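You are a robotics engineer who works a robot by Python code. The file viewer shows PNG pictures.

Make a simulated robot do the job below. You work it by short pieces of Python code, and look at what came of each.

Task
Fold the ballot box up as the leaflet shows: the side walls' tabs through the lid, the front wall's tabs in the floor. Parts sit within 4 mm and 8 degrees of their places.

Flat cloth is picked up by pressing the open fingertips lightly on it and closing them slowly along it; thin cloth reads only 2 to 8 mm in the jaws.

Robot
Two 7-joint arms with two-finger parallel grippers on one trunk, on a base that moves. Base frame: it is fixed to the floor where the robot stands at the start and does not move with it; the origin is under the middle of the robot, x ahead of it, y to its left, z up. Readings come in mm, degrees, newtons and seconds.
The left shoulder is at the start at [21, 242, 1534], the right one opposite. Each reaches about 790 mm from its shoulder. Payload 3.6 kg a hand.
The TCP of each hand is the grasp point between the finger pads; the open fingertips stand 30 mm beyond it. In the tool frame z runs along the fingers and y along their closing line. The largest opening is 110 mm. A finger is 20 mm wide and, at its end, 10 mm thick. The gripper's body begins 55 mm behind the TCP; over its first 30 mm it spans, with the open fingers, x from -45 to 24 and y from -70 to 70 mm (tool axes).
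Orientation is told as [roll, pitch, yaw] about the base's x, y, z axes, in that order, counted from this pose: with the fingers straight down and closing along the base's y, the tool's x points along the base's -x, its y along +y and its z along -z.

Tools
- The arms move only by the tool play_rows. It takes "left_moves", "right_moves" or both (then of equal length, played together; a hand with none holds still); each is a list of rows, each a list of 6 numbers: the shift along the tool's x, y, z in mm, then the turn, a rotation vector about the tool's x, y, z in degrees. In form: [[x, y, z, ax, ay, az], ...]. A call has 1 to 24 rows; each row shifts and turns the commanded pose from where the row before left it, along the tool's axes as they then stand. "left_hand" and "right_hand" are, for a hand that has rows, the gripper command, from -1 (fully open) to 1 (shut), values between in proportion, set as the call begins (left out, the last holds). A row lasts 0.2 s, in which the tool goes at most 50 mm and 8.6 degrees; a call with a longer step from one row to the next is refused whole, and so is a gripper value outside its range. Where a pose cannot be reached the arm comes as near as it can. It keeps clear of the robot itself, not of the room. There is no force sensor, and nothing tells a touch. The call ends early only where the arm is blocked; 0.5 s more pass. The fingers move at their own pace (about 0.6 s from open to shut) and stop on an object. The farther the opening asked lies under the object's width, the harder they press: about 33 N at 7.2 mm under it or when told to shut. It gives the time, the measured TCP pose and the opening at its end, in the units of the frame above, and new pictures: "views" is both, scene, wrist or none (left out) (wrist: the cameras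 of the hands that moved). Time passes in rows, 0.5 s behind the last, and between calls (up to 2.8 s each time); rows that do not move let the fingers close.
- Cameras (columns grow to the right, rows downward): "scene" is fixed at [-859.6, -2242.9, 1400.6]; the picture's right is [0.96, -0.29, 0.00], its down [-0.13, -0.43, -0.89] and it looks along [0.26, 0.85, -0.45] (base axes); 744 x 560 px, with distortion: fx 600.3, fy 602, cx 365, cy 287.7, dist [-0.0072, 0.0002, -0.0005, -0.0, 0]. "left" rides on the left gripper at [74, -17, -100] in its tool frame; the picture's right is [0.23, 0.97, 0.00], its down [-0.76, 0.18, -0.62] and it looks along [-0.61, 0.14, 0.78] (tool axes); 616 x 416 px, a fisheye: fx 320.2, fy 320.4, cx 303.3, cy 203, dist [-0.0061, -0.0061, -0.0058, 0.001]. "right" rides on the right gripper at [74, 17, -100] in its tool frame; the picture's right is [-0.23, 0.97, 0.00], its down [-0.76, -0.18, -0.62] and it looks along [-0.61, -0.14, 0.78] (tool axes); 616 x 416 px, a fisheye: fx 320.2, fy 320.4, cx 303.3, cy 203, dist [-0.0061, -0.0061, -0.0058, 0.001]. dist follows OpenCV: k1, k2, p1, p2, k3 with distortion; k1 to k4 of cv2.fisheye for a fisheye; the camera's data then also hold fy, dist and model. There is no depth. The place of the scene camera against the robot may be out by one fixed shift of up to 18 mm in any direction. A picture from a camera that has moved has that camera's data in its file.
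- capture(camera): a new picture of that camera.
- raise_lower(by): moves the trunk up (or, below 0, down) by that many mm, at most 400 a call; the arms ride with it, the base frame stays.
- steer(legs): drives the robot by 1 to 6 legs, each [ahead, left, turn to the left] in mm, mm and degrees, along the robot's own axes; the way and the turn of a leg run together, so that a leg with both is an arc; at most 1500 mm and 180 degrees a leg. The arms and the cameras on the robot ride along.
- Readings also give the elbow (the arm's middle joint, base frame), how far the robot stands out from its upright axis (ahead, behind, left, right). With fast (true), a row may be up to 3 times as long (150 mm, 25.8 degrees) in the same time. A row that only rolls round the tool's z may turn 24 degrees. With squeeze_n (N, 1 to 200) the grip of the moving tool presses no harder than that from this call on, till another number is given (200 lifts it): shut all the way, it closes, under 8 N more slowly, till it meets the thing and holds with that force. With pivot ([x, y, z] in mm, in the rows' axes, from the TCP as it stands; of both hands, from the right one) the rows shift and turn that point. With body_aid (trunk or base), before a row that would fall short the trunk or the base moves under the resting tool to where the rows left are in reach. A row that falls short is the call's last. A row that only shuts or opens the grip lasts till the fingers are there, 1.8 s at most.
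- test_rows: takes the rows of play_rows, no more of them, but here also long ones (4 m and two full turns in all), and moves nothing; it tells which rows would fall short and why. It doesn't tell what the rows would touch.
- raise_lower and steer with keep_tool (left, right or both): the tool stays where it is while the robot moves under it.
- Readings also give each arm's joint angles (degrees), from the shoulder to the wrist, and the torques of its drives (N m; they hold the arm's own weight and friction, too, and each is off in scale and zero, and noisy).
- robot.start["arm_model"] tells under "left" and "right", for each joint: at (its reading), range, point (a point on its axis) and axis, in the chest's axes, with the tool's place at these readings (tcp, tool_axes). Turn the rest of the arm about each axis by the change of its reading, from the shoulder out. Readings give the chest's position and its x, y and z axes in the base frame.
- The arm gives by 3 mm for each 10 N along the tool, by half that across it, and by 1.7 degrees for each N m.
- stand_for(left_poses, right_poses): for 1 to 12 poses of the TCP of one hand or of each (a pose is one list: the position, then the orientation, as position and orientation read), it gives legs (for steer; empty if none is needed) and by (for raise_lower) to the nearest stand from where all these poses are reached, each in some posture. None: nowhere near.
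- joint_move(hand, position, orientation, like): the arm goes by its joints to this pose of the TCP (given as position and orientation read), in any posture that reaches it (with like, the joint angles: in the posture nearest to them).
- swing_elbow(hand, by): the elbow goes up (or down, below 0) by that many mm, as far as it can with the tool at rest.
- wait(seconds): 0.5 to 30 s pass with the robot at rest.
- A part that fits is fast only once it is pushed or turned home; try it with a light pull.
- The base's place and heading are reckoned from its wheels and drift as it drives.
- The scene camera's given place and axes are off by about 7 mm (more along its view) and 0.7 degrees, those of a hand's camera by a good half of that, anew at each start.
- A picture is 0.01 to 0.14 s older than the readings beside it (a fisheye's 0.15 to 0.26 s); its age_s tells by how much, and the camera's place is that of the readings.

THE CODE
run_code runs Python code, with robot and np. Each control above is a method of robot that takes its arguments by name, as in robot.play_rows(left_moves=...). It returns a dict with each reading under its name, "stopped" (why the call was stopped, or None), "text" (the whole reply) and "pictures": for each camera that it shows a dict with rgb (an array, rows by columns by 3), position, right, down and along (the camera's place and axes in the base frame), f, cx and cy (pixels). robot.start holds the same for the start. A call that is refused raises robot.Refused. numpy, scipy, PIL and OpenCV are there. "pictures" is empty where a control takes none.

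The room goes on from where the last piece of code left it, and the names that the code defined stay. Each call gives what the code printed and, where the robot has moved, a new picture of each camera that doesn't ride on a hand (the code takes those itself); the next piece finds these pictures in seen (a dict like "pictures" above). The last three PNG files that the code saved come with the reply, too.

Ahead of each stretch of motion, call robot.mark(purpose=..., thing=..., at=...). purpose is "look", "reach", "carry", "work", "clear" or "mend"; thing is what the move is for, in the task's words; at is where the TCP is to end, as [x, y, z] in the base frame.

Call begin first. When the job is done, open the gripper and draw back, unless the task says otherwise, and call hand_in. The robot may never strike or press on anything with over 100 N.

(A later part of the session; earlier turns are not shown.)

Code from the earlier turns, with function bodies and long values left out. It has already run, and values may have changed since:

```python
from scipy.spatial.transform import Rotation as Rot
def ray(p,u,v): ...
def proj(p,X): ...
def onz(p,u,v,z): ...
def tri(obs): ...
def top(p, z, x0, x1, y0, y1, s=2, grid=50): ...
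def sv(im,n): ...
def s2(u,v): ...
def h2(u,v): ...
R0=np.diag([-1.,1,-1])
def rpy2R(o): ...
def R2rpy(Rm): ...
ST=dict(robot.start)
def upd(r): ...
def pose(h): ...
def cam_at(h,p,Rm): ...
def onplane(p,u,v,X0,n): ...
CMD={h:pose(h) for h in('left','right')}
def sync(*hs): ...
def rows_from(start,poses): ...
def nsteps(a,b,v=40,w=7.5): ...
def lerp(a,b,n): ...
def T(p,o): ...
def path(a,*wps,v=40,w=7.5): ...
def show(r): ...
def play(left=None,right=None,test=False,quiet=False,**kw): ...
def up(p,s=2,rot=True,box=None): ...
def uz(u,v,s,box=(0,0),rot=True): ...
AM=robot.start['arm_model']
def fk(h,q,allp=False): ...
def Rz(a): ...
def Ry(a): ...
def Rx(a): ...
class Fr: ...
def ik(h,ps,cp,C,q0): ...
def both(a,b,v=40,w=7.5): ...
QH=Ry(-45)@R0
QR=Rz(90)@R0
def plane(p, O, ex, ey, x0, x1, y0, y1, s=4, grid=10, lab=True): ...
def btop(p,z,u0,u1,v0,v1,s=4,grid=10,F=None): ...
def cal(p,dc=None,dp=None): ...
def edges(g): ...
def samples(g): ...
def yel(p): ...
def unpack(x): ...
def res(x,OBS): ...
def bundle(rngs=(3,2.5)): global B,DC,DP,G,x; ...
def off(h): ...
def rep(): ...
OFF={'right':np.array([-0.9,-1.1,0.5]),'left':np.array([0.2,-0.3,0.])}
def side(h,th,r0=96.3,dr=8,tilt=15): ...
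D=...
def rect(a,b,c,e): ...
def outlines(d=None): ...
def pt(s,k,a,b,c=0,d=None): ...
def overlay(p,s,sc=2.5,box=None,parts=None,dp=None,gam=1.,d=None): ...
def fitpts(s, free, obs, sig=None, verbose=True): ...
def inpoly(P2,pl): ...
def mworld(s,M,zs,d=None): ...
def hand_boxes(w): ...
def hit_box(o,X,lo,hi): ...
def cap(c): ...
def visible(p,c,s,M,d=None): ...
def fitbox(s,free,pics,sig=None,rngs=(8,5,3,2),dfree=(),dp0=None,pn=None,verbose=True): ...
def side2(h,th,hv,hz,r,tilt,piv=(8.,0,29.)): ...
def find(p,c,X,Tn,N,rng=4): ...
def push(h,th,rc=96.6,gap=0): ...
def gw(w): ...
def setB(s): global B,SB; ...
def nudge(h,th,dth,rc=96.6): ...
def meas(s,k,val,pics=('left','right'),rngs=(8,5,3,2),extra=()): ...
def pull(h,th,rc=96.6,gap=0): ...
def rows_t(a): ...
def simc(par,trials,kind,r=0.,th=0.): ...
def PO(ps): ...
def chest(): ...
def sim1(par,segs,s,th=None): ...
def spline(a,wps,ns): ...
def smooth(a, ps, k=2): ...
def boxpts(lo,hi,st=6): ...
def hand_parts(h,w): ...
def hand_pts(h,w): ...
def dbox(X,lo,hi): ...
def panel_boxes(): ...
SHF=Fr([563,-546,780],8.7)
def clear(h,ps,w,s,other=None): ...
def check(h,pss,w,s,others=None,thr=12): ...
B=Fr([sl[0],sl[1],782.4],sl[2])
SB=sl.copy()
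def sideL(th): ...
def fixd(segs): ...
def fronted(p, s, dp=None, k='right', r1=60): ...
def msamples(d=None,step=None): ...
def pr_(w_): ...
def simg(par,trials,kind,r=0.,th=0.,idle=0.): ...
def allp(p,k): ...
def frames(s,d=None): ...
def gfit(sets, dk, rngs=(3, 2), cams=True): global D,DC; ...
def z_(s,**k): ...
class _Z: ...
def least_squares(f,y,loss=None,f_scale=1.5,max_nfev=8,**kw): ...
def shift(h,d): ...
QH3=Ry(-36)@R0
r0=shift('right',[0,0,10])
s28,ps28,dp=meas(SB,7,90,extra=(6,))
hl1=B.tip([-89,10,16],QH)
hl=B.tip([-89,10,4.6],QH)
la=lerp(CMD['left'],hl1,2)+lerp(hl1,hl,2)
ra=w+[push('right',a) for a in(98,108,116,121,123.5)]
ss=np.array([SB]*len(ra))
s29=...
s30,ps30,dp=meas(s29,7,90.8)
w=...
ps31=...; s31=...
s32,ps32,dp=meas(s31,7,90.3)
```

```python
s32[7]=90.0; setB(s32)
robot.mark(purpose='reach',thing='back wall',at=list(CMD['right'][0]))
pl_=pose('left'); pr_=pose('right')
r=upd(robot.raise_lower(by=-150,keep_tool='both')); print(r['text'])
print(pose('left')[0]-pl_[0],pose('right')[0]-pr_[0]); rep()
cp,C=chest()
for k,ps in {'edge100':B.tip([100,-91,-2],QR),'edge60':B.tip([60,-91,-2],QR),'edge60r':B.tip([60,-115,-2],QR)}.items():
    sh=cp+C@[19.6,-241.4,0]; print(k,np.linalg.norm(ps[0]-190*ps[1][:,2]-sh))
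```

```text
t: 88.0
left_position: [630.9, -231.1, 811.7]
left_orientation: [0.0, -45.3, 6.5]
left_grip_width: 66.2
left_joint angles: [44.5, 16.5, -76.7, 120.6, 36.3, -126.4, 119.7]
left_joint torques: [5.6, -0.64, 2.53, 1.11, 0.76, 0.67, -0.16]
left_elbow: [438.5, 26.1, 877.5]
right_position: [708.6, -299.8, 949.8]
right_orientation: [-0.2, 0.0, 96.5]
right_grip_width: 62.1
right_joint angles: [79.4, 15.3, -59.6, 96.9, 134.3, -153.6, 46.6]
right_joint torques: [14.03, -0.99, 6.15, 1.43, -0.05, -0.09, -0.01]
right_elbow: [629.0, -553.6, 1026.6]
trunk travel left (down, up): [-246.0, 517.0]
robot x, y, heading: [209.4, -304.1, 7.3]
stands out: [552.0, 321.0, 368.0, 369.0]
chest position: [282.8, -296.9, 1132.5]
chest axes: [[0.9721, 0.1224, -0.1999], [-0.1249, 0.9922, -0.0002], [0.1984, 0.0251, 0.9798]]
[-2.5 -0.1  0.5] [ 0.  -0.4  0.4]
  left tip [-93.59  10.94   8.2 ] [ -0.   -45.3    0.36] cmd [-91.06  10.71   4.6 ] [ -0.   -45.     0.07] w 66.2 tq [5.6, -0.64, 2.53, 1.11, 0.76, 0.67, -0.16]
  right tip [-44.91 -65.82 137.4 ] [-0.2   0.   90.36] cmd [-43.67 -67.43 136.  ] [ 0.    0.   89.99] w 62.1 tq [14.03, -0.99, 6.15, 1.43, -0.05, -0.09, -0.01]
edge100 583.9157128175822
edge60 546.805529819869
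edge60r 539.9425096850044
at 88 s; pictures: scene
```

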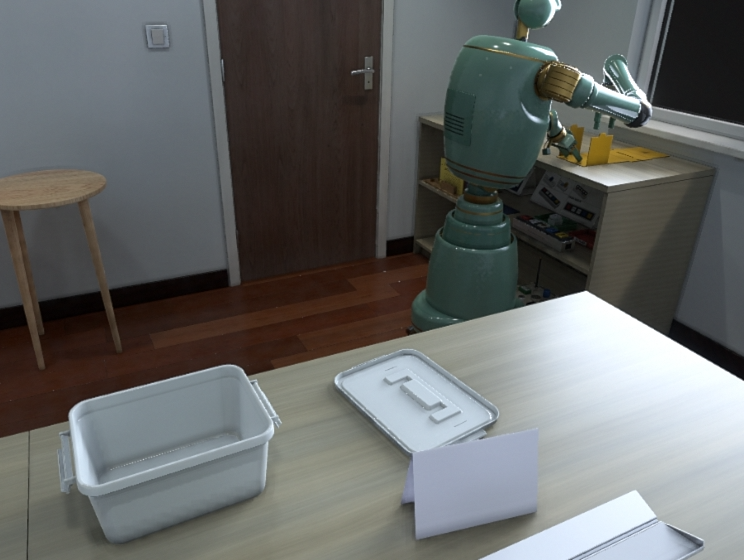

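```python
def axes(h,q):
    m=AM[h]; Rm=np.eye(3); out=[]
    for i in range(7):
        a=np.array(m['axis'][i]);a/=np.linalg.norm(a); out.append(Rm@a); Rm=Rm@Rot.from_rotvec(a*np.radians(q[i]-m['at'][i])).as_matrix()
    return np.array(out)
def wristM(h,q=None,tq=None,C_=None):
    q=ST[h+'_joint angles'] if q is None else q; tq=ST[h+'_joint torques'] if tq is None else tq; C_=chest()[1] if C_ is None else C_
    A=(axes(h,q)@C_.T)[4:]; return np.linalg.solve(A,np.array(tq[4:]))@B.R
Cold=np.array([[0.9893, 0.1245, -0.0756], [-0.1249, 0.9922, 0.0], [0.075, 0.0095, 0.9971]]).T
print('now',wristM('left'),'before',wristM('left',[23.5,9.3,-66.6,86.5,1.2,-81.2,96.6],[4.14,-.63,2.35,1.1,.72,-.1,-.05],Cold),wristM('left',[23.5,9.3,-66.6,86.5,1.2,-81.2,96.6],[4.87,-.99,1.98,1.15,1.28,.58,-.08],Cold),'free -38',wristM('left',[5.2,28.8,-40.6,100.6,15.7,-68.2,68.7],[6.82,2.39,3.88,4.84,-.38,.25,-.07],Rz(7.3)))
def lift(th,F,r=98.,roll=None,dv=0.):
    # the closed fingertips' inner edge on the back wall's right edge; the hand turns with the wall and leans outward
    roll=np.interp(th,[0,2,5,9,13,17,21,26,90],[0,0,4,10,16,22,27,29,30]) if roll is None else roll
    Q=Ry(-th)@Rx(roll)@QR; e=np.array([0,0,-1.05])+Ry(-th)@[r,-D['ab']+dv,-1.05]
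    Qw=F.R@Q; return (F.w(e)-Qw@[-10,0,30.2],Qw)
THS=[2,5,9,13,17,21,26,32,39,46,53,60,67,74,80,85]
Bd=Fr(B.w([-32,-12,0]),B.yaw); Sd=SB.copy(); Sd[:2]=Bd.o[:2]
hd=Bd.tip([-90,10,3.3],Ry(-38)@R0)
ps=[lift(a,Bd) for a in THS]; ss=np.array([Sd]*len(ps)); ss[:,8]=THS
check('right',ps,0,ss,('left',[hd],66),thr=10)
check('left',[hd],66,Sd,thr=14)
rr=np.array(rows_from(lift(0,Bd),ps)); print(np.linalg.norm(rr[:,3:],axis=1))
play([hd]*17,[lift(0,Bd)]+ps,test=True);
```

```text
now [-0.35  0.59 -0.58] before [0.16 0.89 0.1 ] [-0.36  1.29 -0.46] free -38 [-0.03 -0.62 -0.12]
right 0 [  66. -103.    2.] {'back': (-0.0, 'f+'), 'lid': (5.8, 'f-'), 'shelf': (3.6, 'f+')}
right 1 [  66. -103.    6.] {'back': (0.0, 'f+'), 'lid': (5.8, 'f-'), 'shelf': (6.8, 'f+')}
right 2 [  65. -103.   12.] {'back': (0.0, 'f+'), 'lid': (5.8, 'f-')}
right 3 [  64. -103.   17.] {'back': (0.1, 'f-'), 'lid': (5.8, 'f-')}
right 4 [  63. -102.   23.] {'right': (5.8, 'body'), 'back': (0.1, 'f-'), 'lid': (5.8, 'f-')}
right 5 [  61. -102.   29.] {'right': (7.8, 'body'), 'back': (0.1, 'f-'), 'lid': (5.8, 'f-')}
right 6 [  59. -102.   37.] {'back': (0.1, 'f-'), 'lid': (5.8, 'f-')}
right 7 [  54. -102.   46.] {'back': (0.1, 'f-'), 'lid': (5.8, 'f-')}
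right 8 [  48. -102.   56.] {'back': (0.1, 'f-'), 'lid': (5.8, 'f-')}
right 9 [  40. -102.   65.] {'back': (0.1, 'f-'), 'lid': (5.8, 'f-')}
right 10 [  32. -102.   74.] {'back': (0.1, 'f-'), 'lid': (5.8, 'f-')}
right 11 [  22. -102.   81.] {'back': (0.1, 'f-'), 'lid': (5.8, 'f-')}
right 12 [  12. -102.   87.] {'back': (0.1, 'f-'), 'lid': (5.8, 'f-')}
right 13 [   1. -102.   92.] {'back': (0.1, 'f-'), 'lid': (5.8, 'f-')}
right 14 [  -9. -102.   94.] {'right': (9.4, 'f+'), 'back': (0.1, 'f-'), 'lid': (5.8, 'f-')}
right 15 [ -18. -102.   96.] {'right': (5.4, 'f+'), 'back': (0.1, 'f-'), 'lid': (5.8, 'f-')}
left 0 [-122.   -2.    3.] {'floor': (-0.4, 'f+'), 'left': (3.7, 'body'), 'shelf': (-0.5, 'f+')}
[2.   5.   7.21 7.21 7.21 6.4  5.38 6.   7.   7.   7.   7.   7.   7.
 6.   5.  ]
every row is in reach
at 88 s; pictures: scene
```

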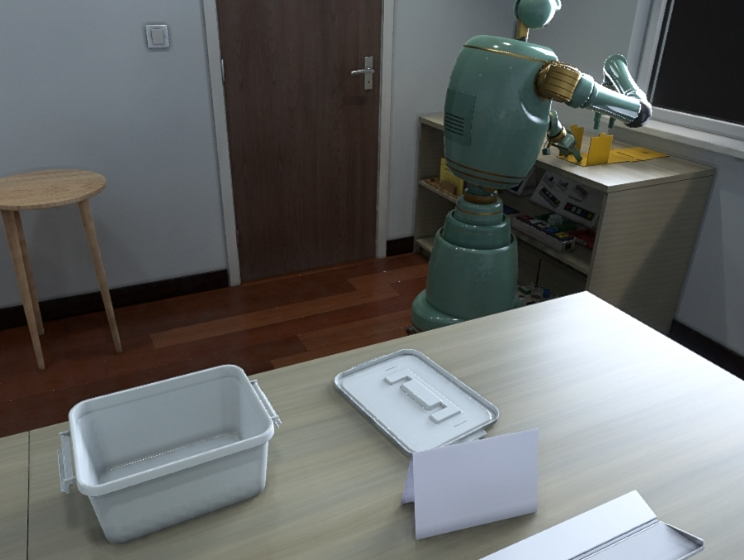

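```python
def lift(th,F,r=98.,roll=None,dv=0.):
    roll=np.interp(th,[0,2,4,7,10,14,18,23,90],[0,0,5,12,19,26,31,33,33]) if roll is None else roll
    Q=Ry(-th)@Rx(roll)@QR; e=np.array([0,0,-1.05])+Ry(-th)@[r,-D['ab']+dv,-1.05]
    Qw=F.R@Q; return (F.w(e)-Qw@[-10,0,30.2],Qw)
THS=[2,4,7,10,14,18,23,29,36,43,50,57,64,71,77,82,85]
Bd=Fr(B.w([-32,-10,0]),B.yaw); Sd=SB.copy(); Sd[:2]=Bd.o[:2]
h0=shift('left',[0,0,-1.4]); hd=B.tip([-91.06-30,10.7-10,3.0],Ry(-43)@R0)
la=[h0]+[lerp(h0,hd,100)[i] for i in(7,24,45,66,85,96,99)]
ra=smooth(CMD['right'],spline(CMD['right'],[B.tip([5,-112,140],QR),Bd.tip([92,-112,85],QR),Bd.tip([98,-99,9],QR)],[2,3,4]))
ss=np.array([SB+(Sd-SB)*min(1,i/7) for i in range(len(ra))])
check('right',ra,40,ss,('left',la,66)); check('left',[hd],66,Sd,thr=8)
t=play(la,ra,test=True)
if 'every row' in t['text']:
    robot.mark(purpose='reach',thing='back wall',at=list(ra[-1][0]))
    play(la,ra,right_hand=1,quiet=True); rep(); print(wristM('left'))
    s33,ps33,dp=meas(Sd,7,90,rngs=(20,12,8,5,3,2),extra=(6,))
    sv(overlay(ps33[0],s33,dp=dp[0]),'l.png'); sv(overlay(ps33[1],s33,dp=dp[1]),'r.png')
```

```text
right 8 [  66. -109.    9.] {'lid': (9.0, 'f-'), 'shelf': (11.4, 'f-')}
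left 0 [-121.    1.    3.] {'floor': (-1.0, 'f-'), 'left': (7.8, 'body'), 'shelf': (-1.4, 'f-')}
every row is in reach
  left tip [-118.42    1.15    5.06] [  0.   -44.1    0.26] cmd [-121.06    0.7     3.  ] [ -0. -43.   0.] w 66.1 tq [1.99, -2.58, 0.54, 2.66, 1.94, 0.85, -0.1]
  right tip [  64.05 -108.95    9.1 ] [ 0.1   0.2  90.06] cmd [  66. -109.    9.] [ 0.  0. 90.] w 26.1 tq [16.85, -0.99, 4.4, 4.25, 0.09, -0.12, 0.06]
[ 0.08  2.07 -0.06]
meas [ 730.8  -230.76    5.63  782.4     0.      0.     77.5    88.03    0.
    0.      0.  ] [('left', [88.86, 89.72]), ('right', [88.82, 77.5])]
at 90 s; pictures: scene, l.png, r.png
```

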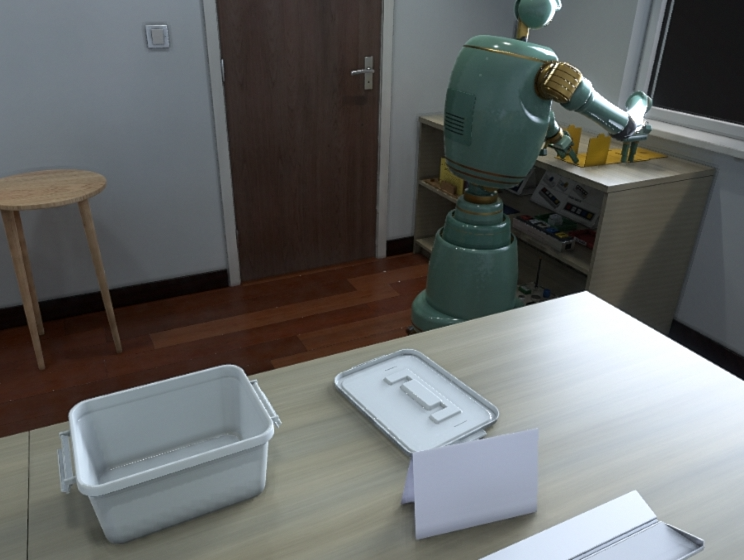

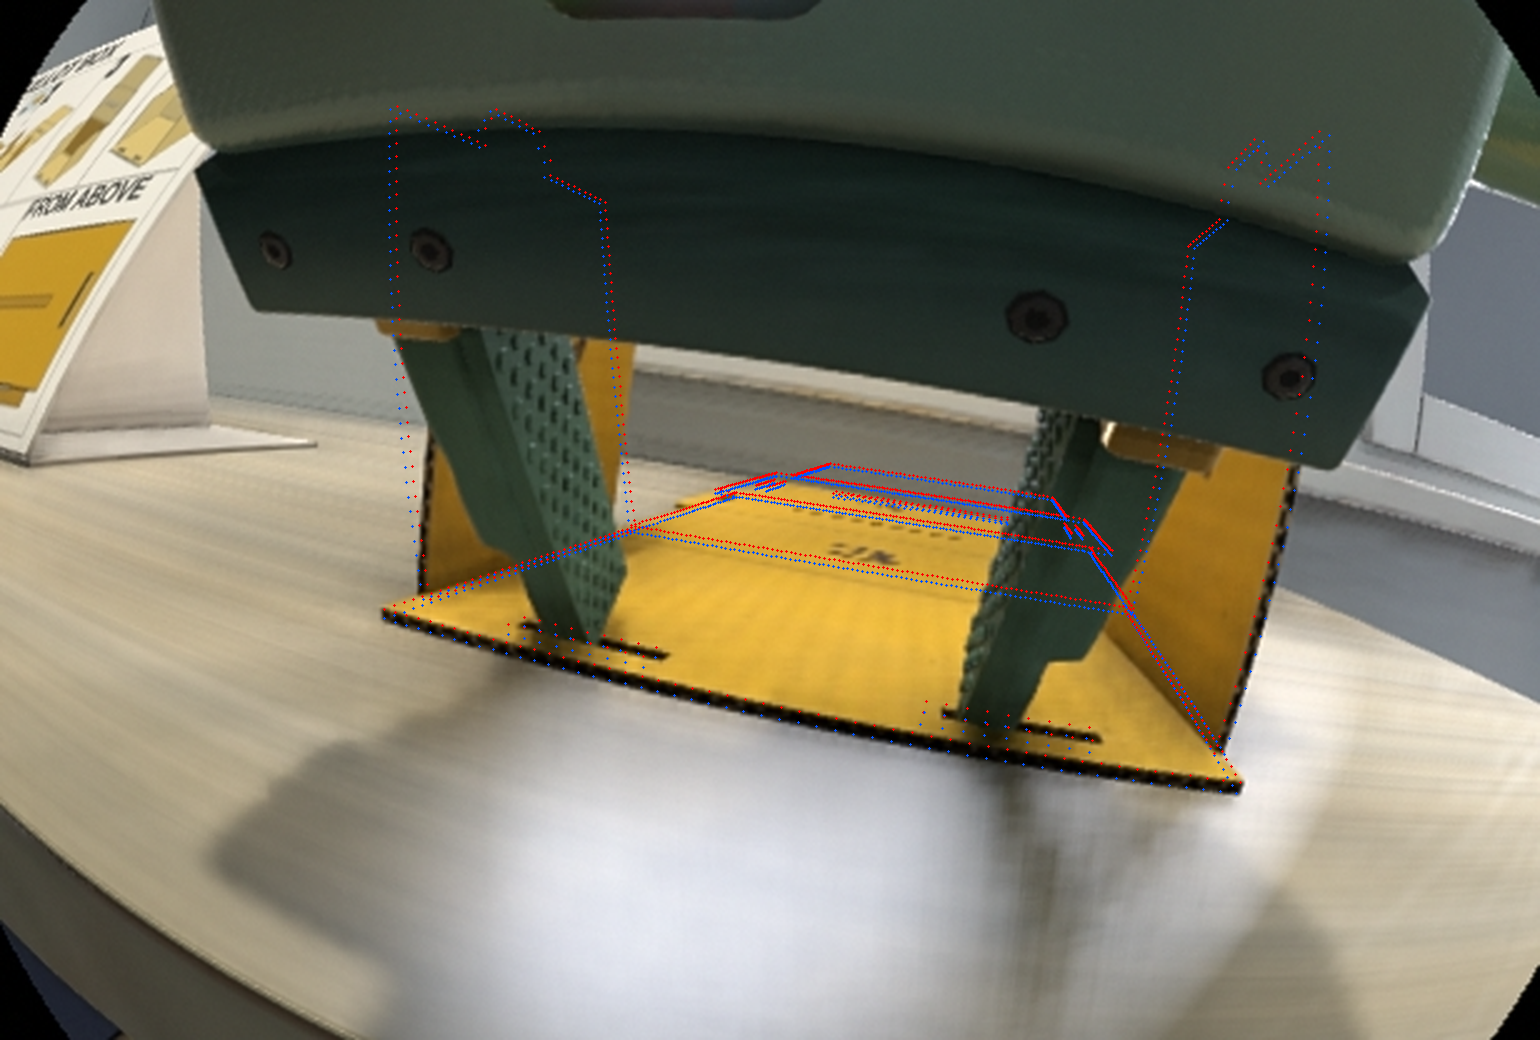

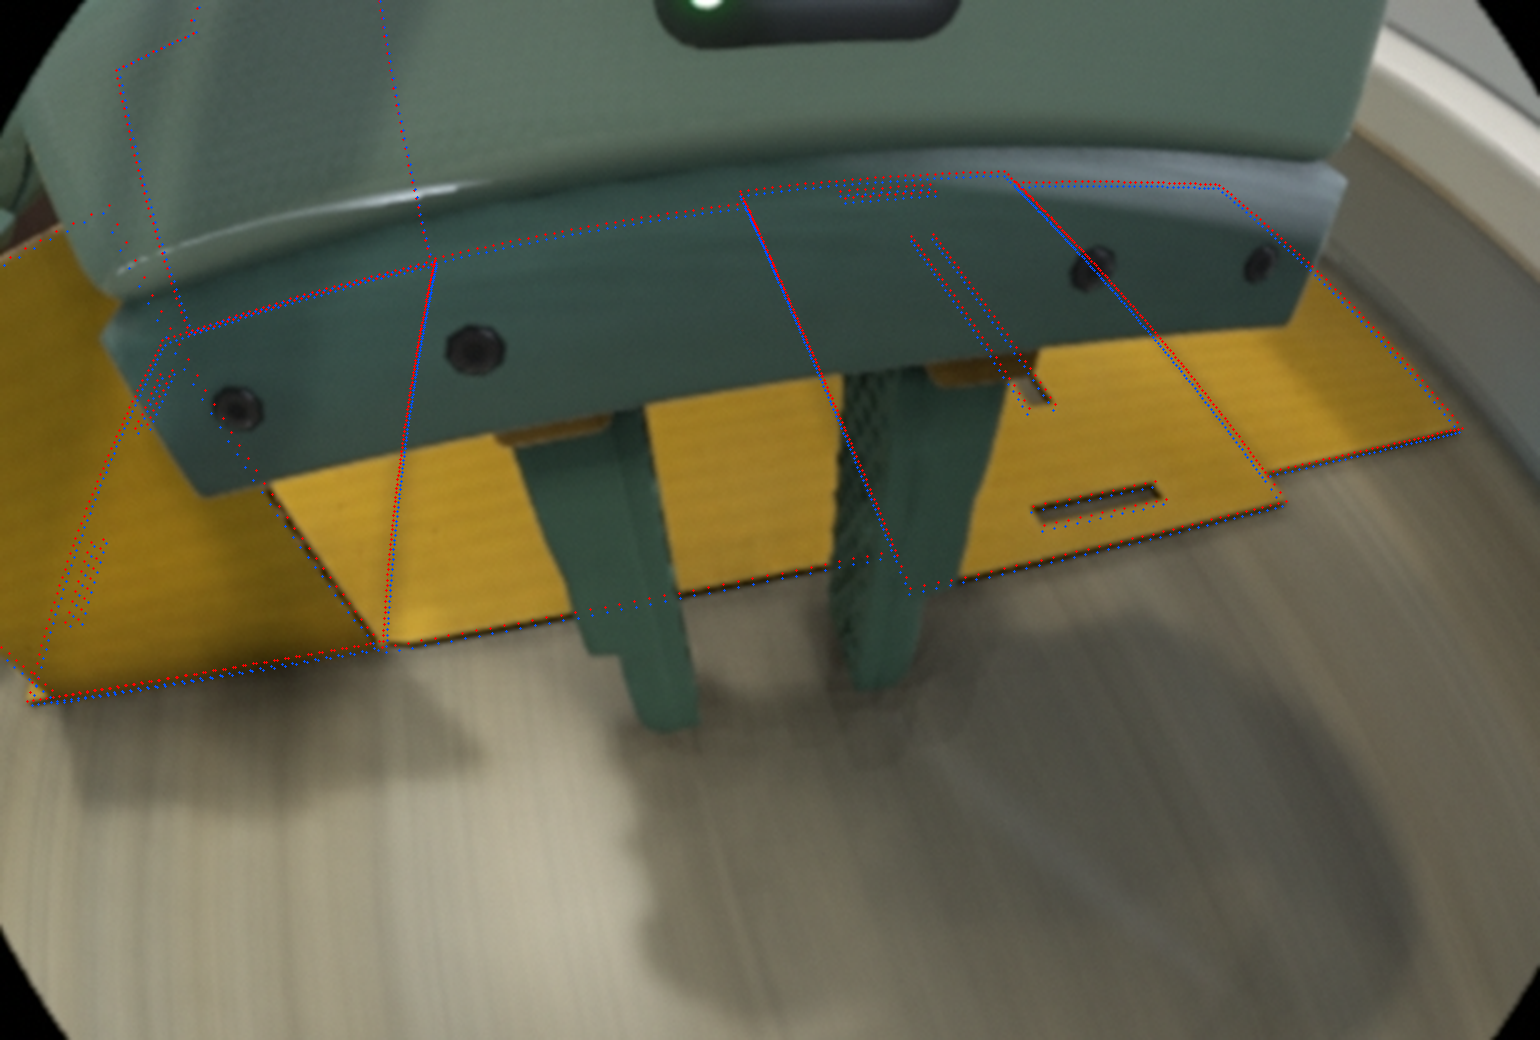

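```python
s=s33.copy(); s[6]=90.4; s[7]=90
ps33=[cap('left'),cap('right')]; rep()
s33,dp,_=fitbox(s,[0,1,2],[ps33[1]],rngs=(8,5,3,2))
s33,dp,_=fitbox(s33,[0,1,2,6,7],ps33,rngs=(10,6,4,3,2),sig=[10,10,3,2,2])
for p in ps33: fitbox(s33,[0,1,2,6,7],[p],rngs=(4,3,2),sig=[10,10,3,2,2])
setB(s33); rep()
sv(overlay(ps33[0],s33,dp=dp[0]),'l.png')
cp,C=chest(); sh=cp+C@[19.6,-241.4,0]; q=lift(0,B); print(cp,np.linalg.norm(q[0]-190*q[1][:,2]-sh))
```

```text
left tip [-118.42    1.15    5.06] [  0.   -44.1    0.26] cmd [-121.06    0.7     3.  ] [ -0. -43.   0.] w 66.1 tq [1.99, -2.58, 0.54, 2.66, 1.94, 0.85, -0.1]
  right tip [  64.05 -108.95    9.1 ] [ 0.1   0.2  90.06] cmd [  66. -109.    9.] [ 0.  0. 90.] w 26.1 tq [16.85, -0.99, 4.4, 4.25, 0.09, -0.12, 0.06]
state [ 730.11 -234.08    6.5   782.4     0.      0.     90.4    90.      0.
    0.      0.  ] sd [1.38 1.36 0.4 ] med 0.18 {}
   right dp [ 0.01  0.05 -0.63 -0.24  0.05 -0.02] {'floor': 4, 'left': 0, 'right': 4, 'back': 16, 'lid': 54, 'front': 55}
state [ 731.32 -231.1     5.39  782.4     0.      0.     79.5    88.08    0.
    0.      0.  ] sd [1.12 1.   0.42 0.62 0.29] med 0.34 {}
   left dp [ 1.21 -1.14  1.09  1.72  2.71  3.79] {'floor': 60, 'left': 7, 'right': 13, 'back': 13, 'lid': 46, 'front': 0}
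   right dp [-1.28  1.02 -0.39 -0.22  0.04 -1.13] {'floor': 4, 'left': 0, 'right': 4, 'back': 16, 'lid': 51, 'front': 54}
state [ 731.97 -232.88    6.53  782.4     0.      0.     80.4    88.83    0.
    0.      0.  ] sd [1.21 1.5  0.47 2.01 0.25] med 0.17 {}
   left dp [-0.01  0.03  1.05  0.05 -0.03 -0.01] {'floor': 67, 'left': 1, 'right': 15, 'back': 19, 'lid': 32, 'front': 0}
state [ 730.56 -233.87    6.51  782.4     0.      0.     79.5    88.42    0.
    0.      0.  ] sd [1.4  1.37 0.4  2.   0.85] med 0.11 {}
   right dp [ 0.01  0.04 -0.51 -0.15  0.04 -0.03] {'floor': 4, 'left': 0, 'right': 5, 'back': 16, 'lid': 54, 'front': 55}
  left tip [-103.35   -0.26    5.06] [ -0.   -44.1    1.01] cmd [-105.98   -0.74    3.  ] [ -0.   -43.     0.75] w 66.1 tq [1.99, -2.58, 0.54, 2.66, 1.94, 0.85, -0.1]
  right tip [  80.55 -107.96    9.1 ] [ 0.1   0.2  90.81] cmd [  82.49 -107.99    9.  ] [ 0.    0.   90.75] w 26.1 tq [16.85, -0.99, 4.4, 4.25, 0.09, -0.12, 0.06]
[ 283.7 -295.9 1133.6] 565.5618062744935
at 92 s; pictures: l.png
```

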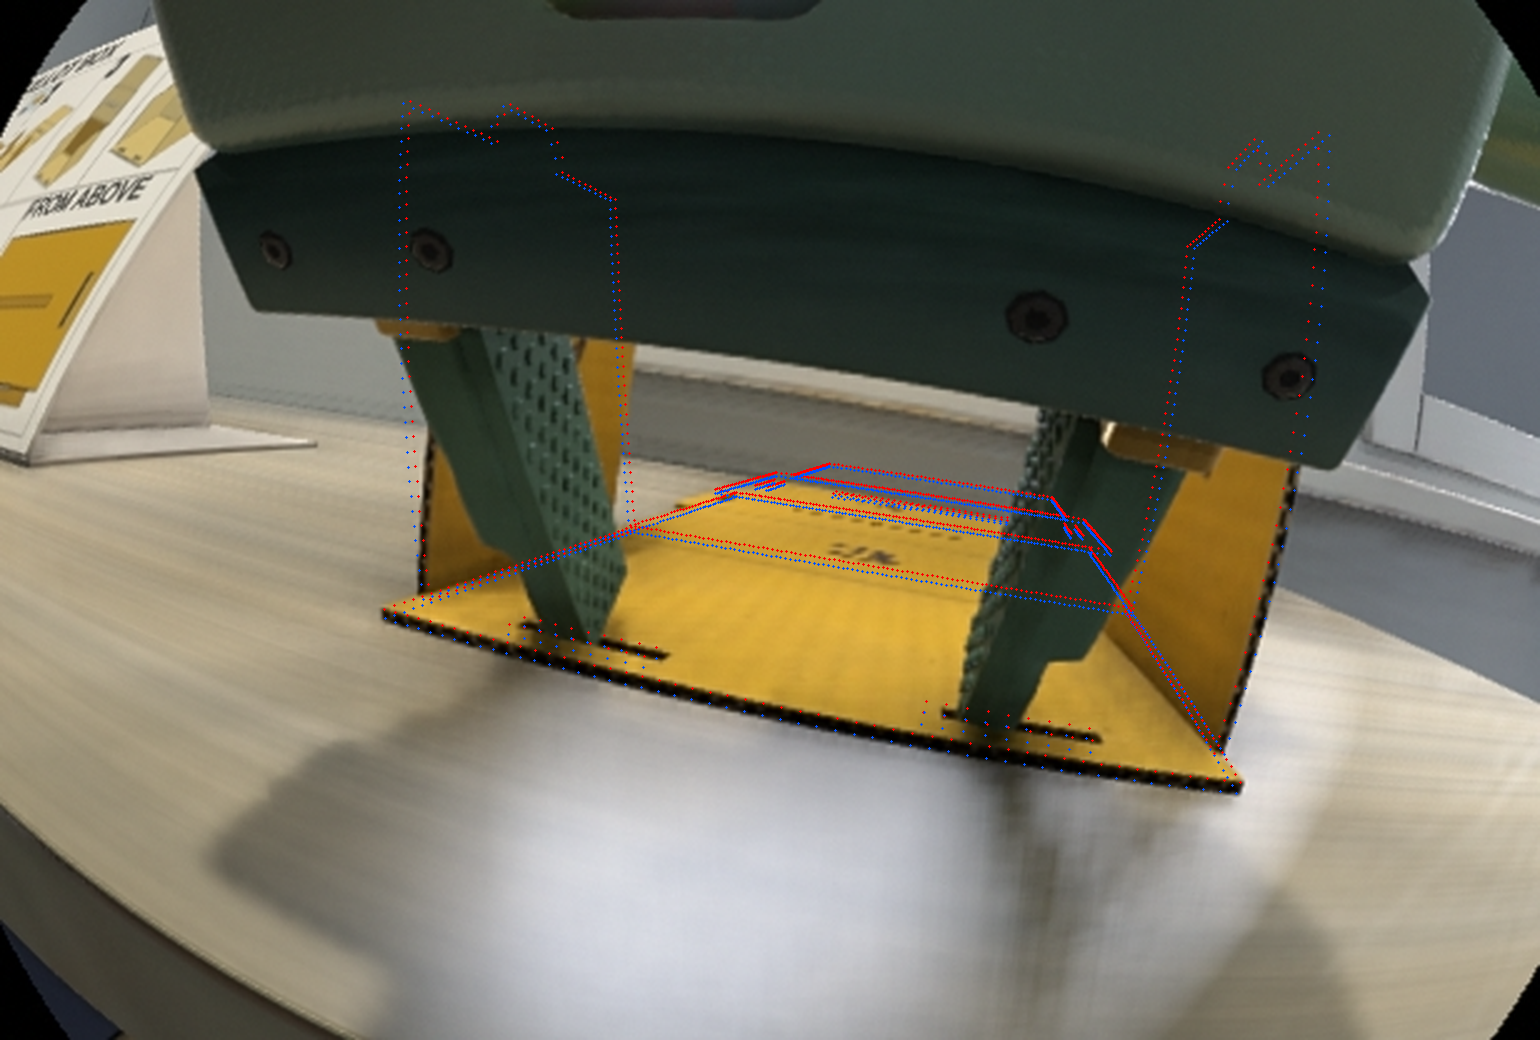

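```python
s=np.array([731.97,-232.88,6.53,782.4,0,0,90.3,89.5,0,0,0])
sL,dp,_=fitbox(s,[0,1,2,6,7],[ps33[0]],rngs=(3,2,2),sig=[10,10,3,2,2],dp0=[[0,0,1,0,0,0]])
sv(overlay(ps33[0],sL,dp=dp[0]),'l.png')
t,dq,_=fitbox(s32,[0,1,2,6,7],[ps32[0]],rngs=(3,2,2),sig=[10,10,3,2,2])
ims=[]
for p,t_,e in((ps32[0],t,dq[0]),(ps33[0],sL,dp[0])):
    o,Q=frames(t_)['floor']
    for sg in(1,-1): ims.append(plane(cal(p,dp=e),o+Q@[D['u0'],0,0],-Q[:,1],Q[:,2],-sg*79.6-14,-sg*79.6+14,-6,74,10,4))
sv(np.hstack(ims),'a.png')
```

```text
state [ 731.94 -232.86    6.55  782.4     0.      0.     89.77   88.86    0.
    0.      0.  ] sd [1.2  1.48 0.44 0.49 0.25] med 0.14 {}
   left dp [ 0.   -0.    1.04  0.05 -0.04 -0.  ] {'floor': 68, 'left': 14, 'right': 15, 'back': 19, 'lid': 32, 'front': 0}
state [ 745.8  -228.46    6.15  782.4     0.      0.     90.87   90.27    0.
    0.      0.  ] sd [1.2  1.43 0.43 0.35 0.22] med 0.24 {}
   left dp [ 0.01 -0.02 -0.07  0.01 -0.01 -0.  ] {'floor': 90, 'left': 18, 'right': 16, 'back': 18, 'lid': 31, 'front': 0}
at 92 s; pictures: l.png, a.png
```

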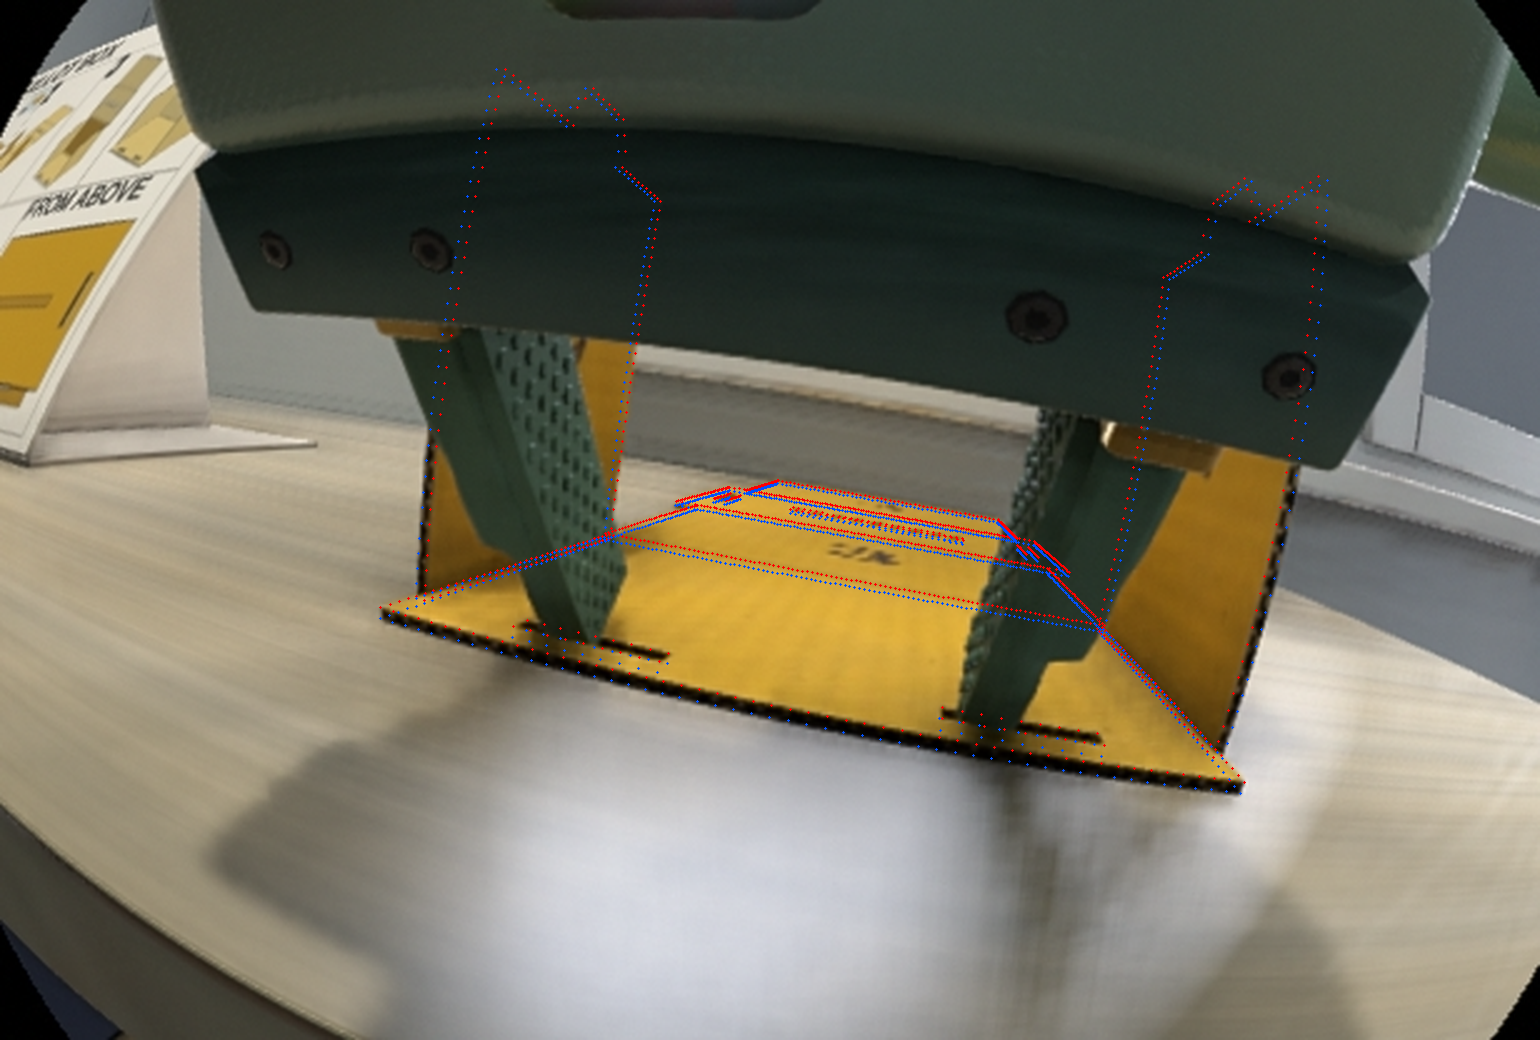

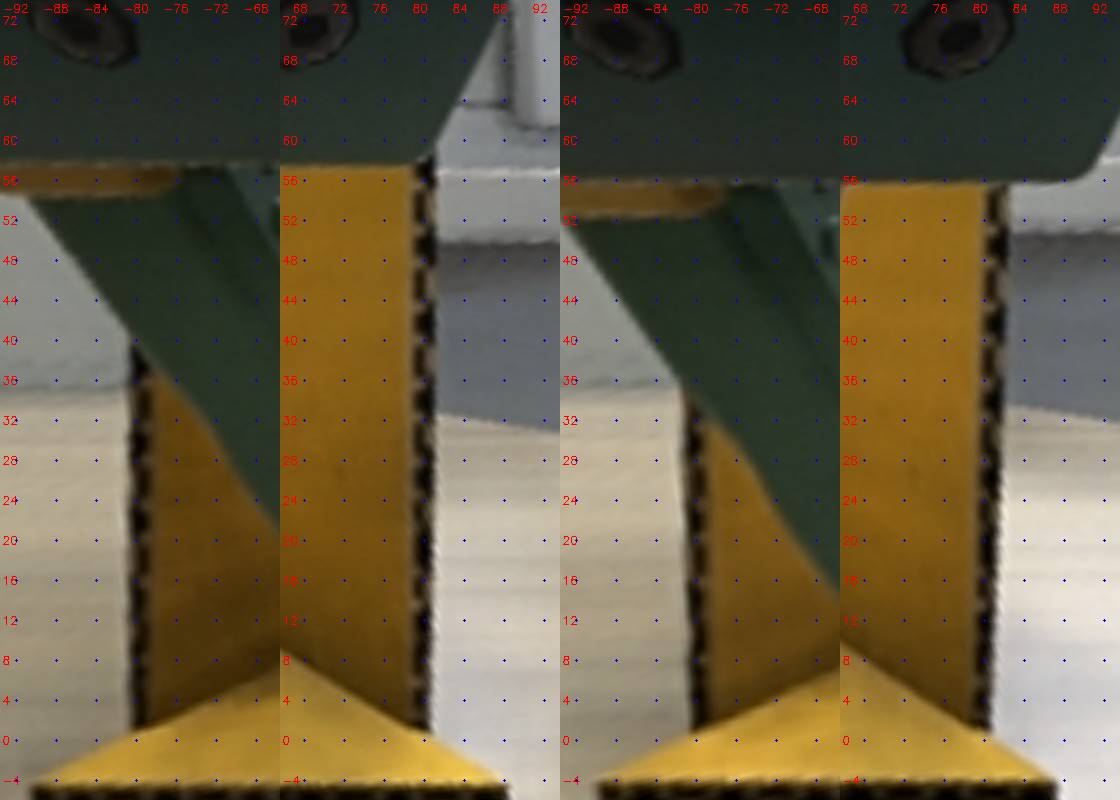

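```python
setB(sL)
import inspect
print(sL)
rep()
pl=cap('left'); pr=cap('right'); ps=cap('scene')
sv(up(pl,2),'l.png'); sv(up(pr,2),'r.png')
from PIL import Image
Image.fromarray(ps['rgb']).resize((1488,1120)).save('s.png')
```

```text
[ 731.94 -232.86    6.55  782.4     0.      0.     89.77   88.86    0.
    0.      0.  ]
  left tip [-103.75    3.65    5.06] [  0.   -44.1   -0.15] cmd [-106.39    3.22    3.  ] [ -0.   -43.    -0.41] w 66.1 tq [1.99, -2.58, 0.54, 2.66, 1.94, 0.85, -0.1]
  right tip [  77.93 -107.74    9.1 ] [ 0.1   0.2  89.65] cmd [  79.88 -107.81    9.  ] [ 0.    0.   89.59] w 26.1 tq [16.85, -0.99, 4.4, 4.25, 0.09, -0.12, 0.06]
at 92 s; pictures: l.png, r.png, s.png
```

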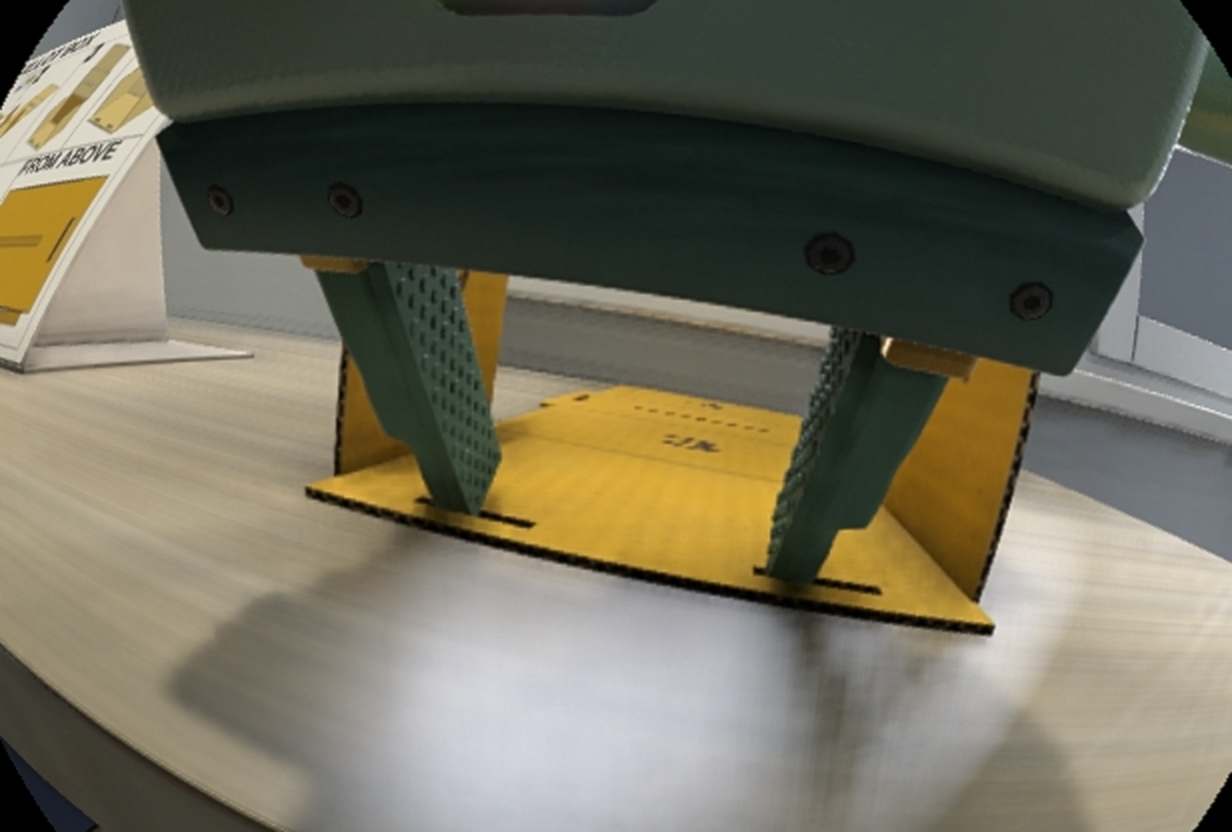

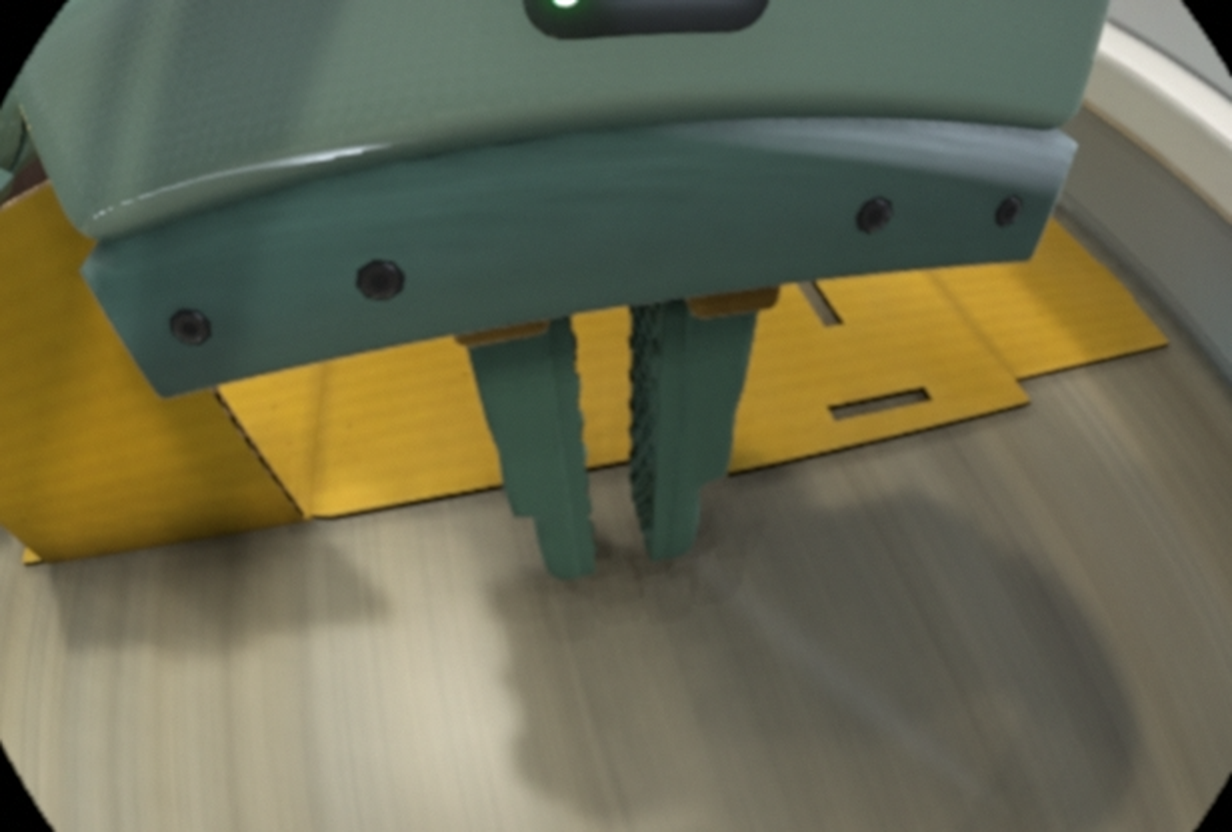

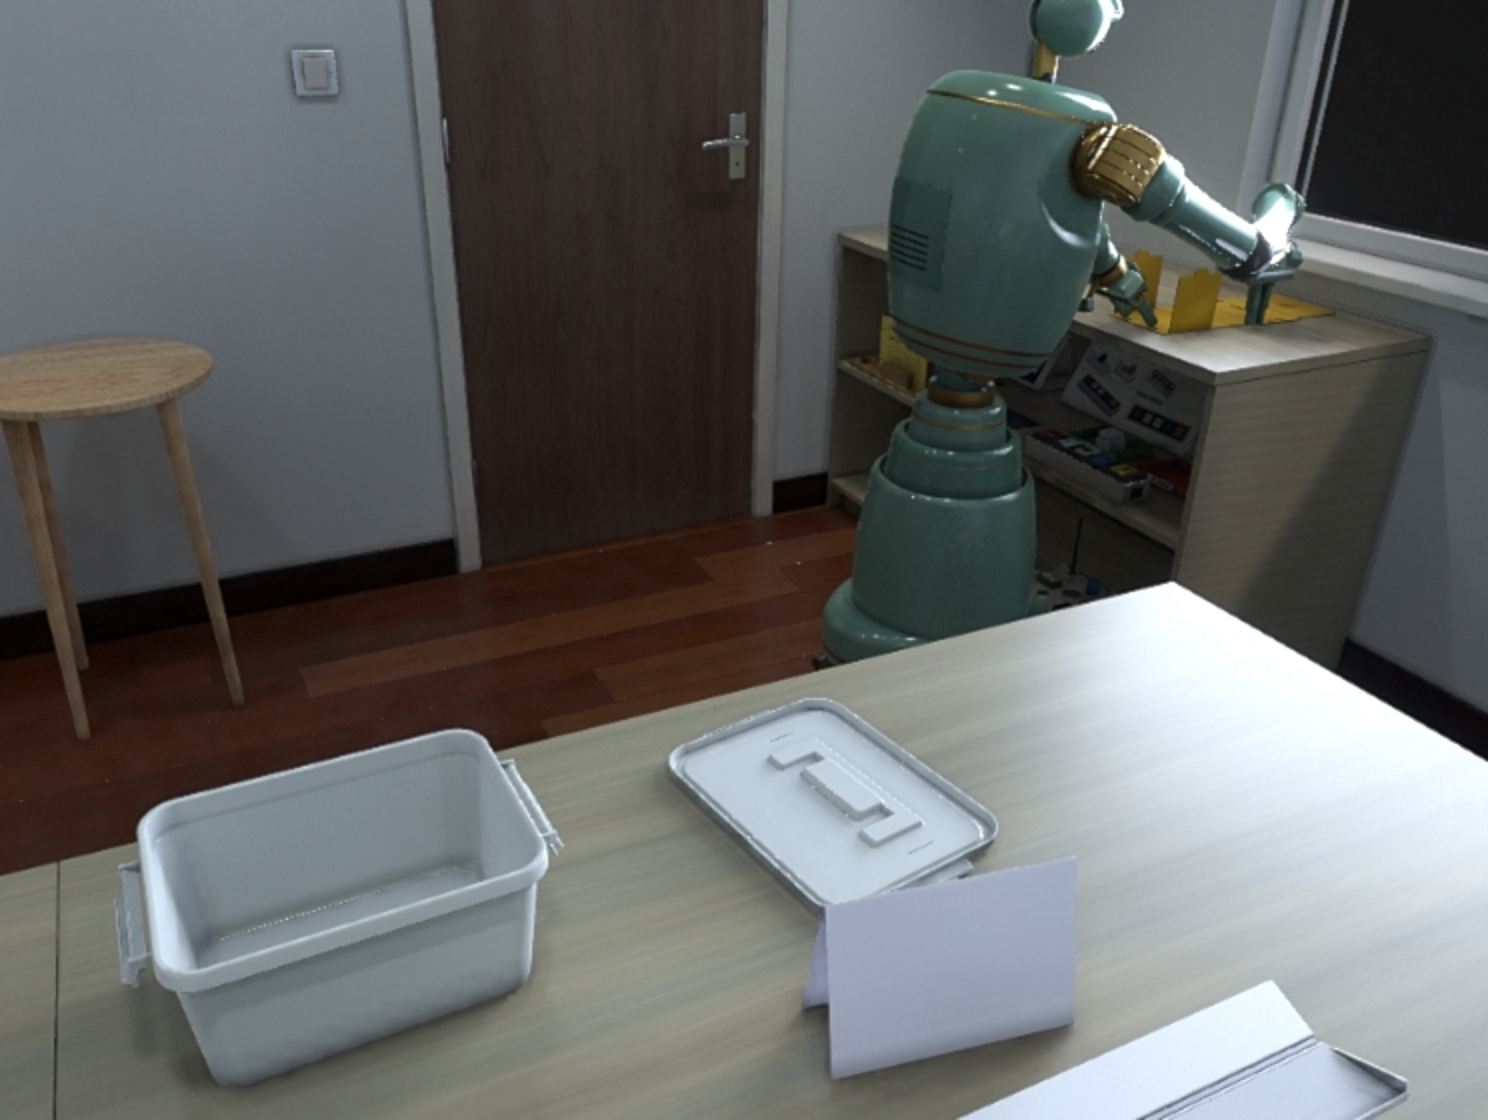

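```python
cp,C=chest()
SHO={h:fk(h,ST[h+'_joint angles'],True)[2][1]@C.T+cp for h in('left','right')}
print({h:B.l(v).round() for h,v in SHO.items()})
QF=Rx(90)@QR
def fork(th,r,F,depth=8.,yaw=0.,tilt=0.,n=0.,lid=0.):
    # tip-centre pose on the lid's right edge; yaw: fingers turned toward +d; tilt: wrist lifted toward the inner normal
    s=np.array([0,0,0,0,0,0,90,90,th,lid,0.]); o,Rl=frames(s)['lid']
    Q=Rl@Rx(-tilt)@Rz(-yaw)@Ry(90)@QF
    return F.tip(o+Rl@[r-D['hb'],-D['al']+depth,n],Q)
def wd(h,ps): return np.linalg.norm(ps[0]-190*ps[1][:,2]-SHO[h])
for du in(0,-40):
    F=Fr(B.w([du,0,0]),SB[2]); print('du',du,'lift',[round(wd('right',lift(t,F))) for t in (0,7,18,43,85)])
    for th,r,yaw,tilt in[(30,150,20,20),(40,150,0,0),(40,150,20,15),(40,150,35,20),(45,200,30,15),(60,200,15,0),(90,200,0,0)]:
        ps=fork(th,r,F,20,yaw,tilt); s=SB.copy(); s[:2]=F.w([0,0,0])[:2]; s[8]=th
        q,e,pp=ik('right',ps,cp,C,np.array(ST['right_joint angles']))
        print(th,r,yaw,tilt,'wd',round(wd('right',ps)),'q',q.round(),round(e,1),{k:v for k,v in clear('right',ps,50,s).items() if v[0]<30})
print(SHF.l(B.w([0,0,0])))
```

```text
{'left': array([-436.,  231.,  347.]), 'right': array([-431., -253.,  348.])}
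du 0 lift [568, 530, 492, 412, 355]
30 150 20 20 wd 524 q [ 39.   4.  -2.  71. 104. -74.  -2.] 0.0 {'back': (28.9, 'F-'), 'lid': (17.2, 'F-'), 'shelf': (16.0, 'hous')}
40 150 0 0 wd 602 q [  69.    5.   -7.   16.  135. -113.  -19.] 0.0 {'lid': (23.9, 'f+'), 'shelf': (25.6, 'hous')}
40 150 20 15 wd 523 q [ 38.   1.   3.  71. 112. -80. -13.] 0.0 {'back': (29.4, 'F-'), 'lid': (18.8, 'f-'), 'shelf': (21.2, 'hous')}
40 150 35 20 wd 499 q [ 29.  -9.  10.  79. 104. -69. -23.] 0.0 {'right': (16.9, 'cam'), 'back': (24.9, 'F-'), 'lid': (17.2, 'F-'), 'shelf': (-1.7, 'wrist')}
45 200 30 15 wd 523 q [ 39.  -4.   8.  71. 112. -74. -22.] 0.0 {'lid': (18.8, 'f-'), 'front': (26.2, 'f-')}
60 200 15 0 wd 551 q [  49.    3.    2.   59.  135. -101.  -22.] 0.0 {'lid': (23.9, 'f+'), 'front': (27.4, 'f+')}
90 200 0 0 wd 457 q [  38.    8.   -0.   93.  132. -108.  -26.] 0.0 {'lid': (23.9, 'f+'), 'front': (27.3, 'f-')}
du -40 lift [531, 493, 454, 375, 326]
30 150 20 20 wd 489 q [ 31.   2.   0.  83. 101. -77.   3.] 0.0 {'back': (28.9, 'F-'), 'lid': (17.2, 'F-'), 'shelf': (16.0, 'hous')}
40 150 0 0 wd 566 q [  51.    9.   -9.   51.  137. -107.   -7.] 0.0 {'lid': (23.9, 'f+'), 'shelf': (25.6, 'hous')}
40 150 20 15 wd 489 q [ 30.   0.   4.  83. 110. -82.  -8.] 0.0 {'back': (29.4, 'F-'), 'lid': (18.8, 'f-'), 'shelf': (21.2, 'hous')}
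40 150 35 20 wd 467 q [ 22. -12.  11.  90. 102. -72. -19.] 0.0 {'right': (16.9, 'cam'), 'back': (24.9, 'F-'), 'lid': (17.2, 'F-'), 'shelf': (-1.7, 'wrist')}
45 200 30 15 wd 488 q [ 32.  -6.   9.  83. 109. -76. -16.] 0.0 {'lid': (18.8, 'f-'), 'front': (26.2, 'f-')}
60 200 15 0 wd 515 q [ 40.   3.   3.  74. 134. -99. -17.] 0.0 {'lid': (23.9, 'f+'), 'front': (27.4, 'f+')}
90 200 0 0 wd 420 q [  31.    8.    1.  103.  132. -107.  -23.] 0.0 {'lid': (23.9, 'f+'), 'front': (27.3, 'f-')}
[214.36 283.98   2.4 ]
at 92 s; pictures: none, as the robot has not moved
```

```python
QLh=Ry(-43)@R0
print(R2rpy(QLh))
la=[B.tip([-103.5,3,10],QLh),B.tip([-97,2,14],QLh)]
lb=[B.tip([-83,.5,13.5],QLh),B.tip([-73.5,0,10],QLh),B.tip([-72,0,5],QLh),B.tip([-72,0,1.8],QLh)]
ra=lerp(CMD['right'],B.tip([89,-104,8],QR),2); rb=lerp(ra[-1],B.tip([97,-98,4],QR),3)
check('left',la+lb,100,SB,thr=9); check('right',ra+rb,0,SB,thr=5)
r=play(la+lb,ra+rb,test=True)
```

```text
[  0. -43.   0.]
left 0 [-103.    3.   10.] {'floor': (3.2, 'f-'), 'shelf': (5.6, 'f-')}
left 1 [-97.   2.  14.] {'floor': (7.2, 'f-')}
left 2 [-83.   1.  14.] {'floor': (6.7, 'f-')}
left 3 [-74.   0.  10.] {'floor': (3.2, 'f-'), 'shelf': (5.6, 'f-')}
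left 4 [-72.  -0.   5.] {'floor': (-0.3, 'f+'), 'shelf': (0.6, 'f-')}
left 5 [-72.  -0.   2.] {'floor': (-0.3, 'f+'), 'shelf': (-2.6, 'f-')}
every row is in reach
at 92 s; pictures: scene
```

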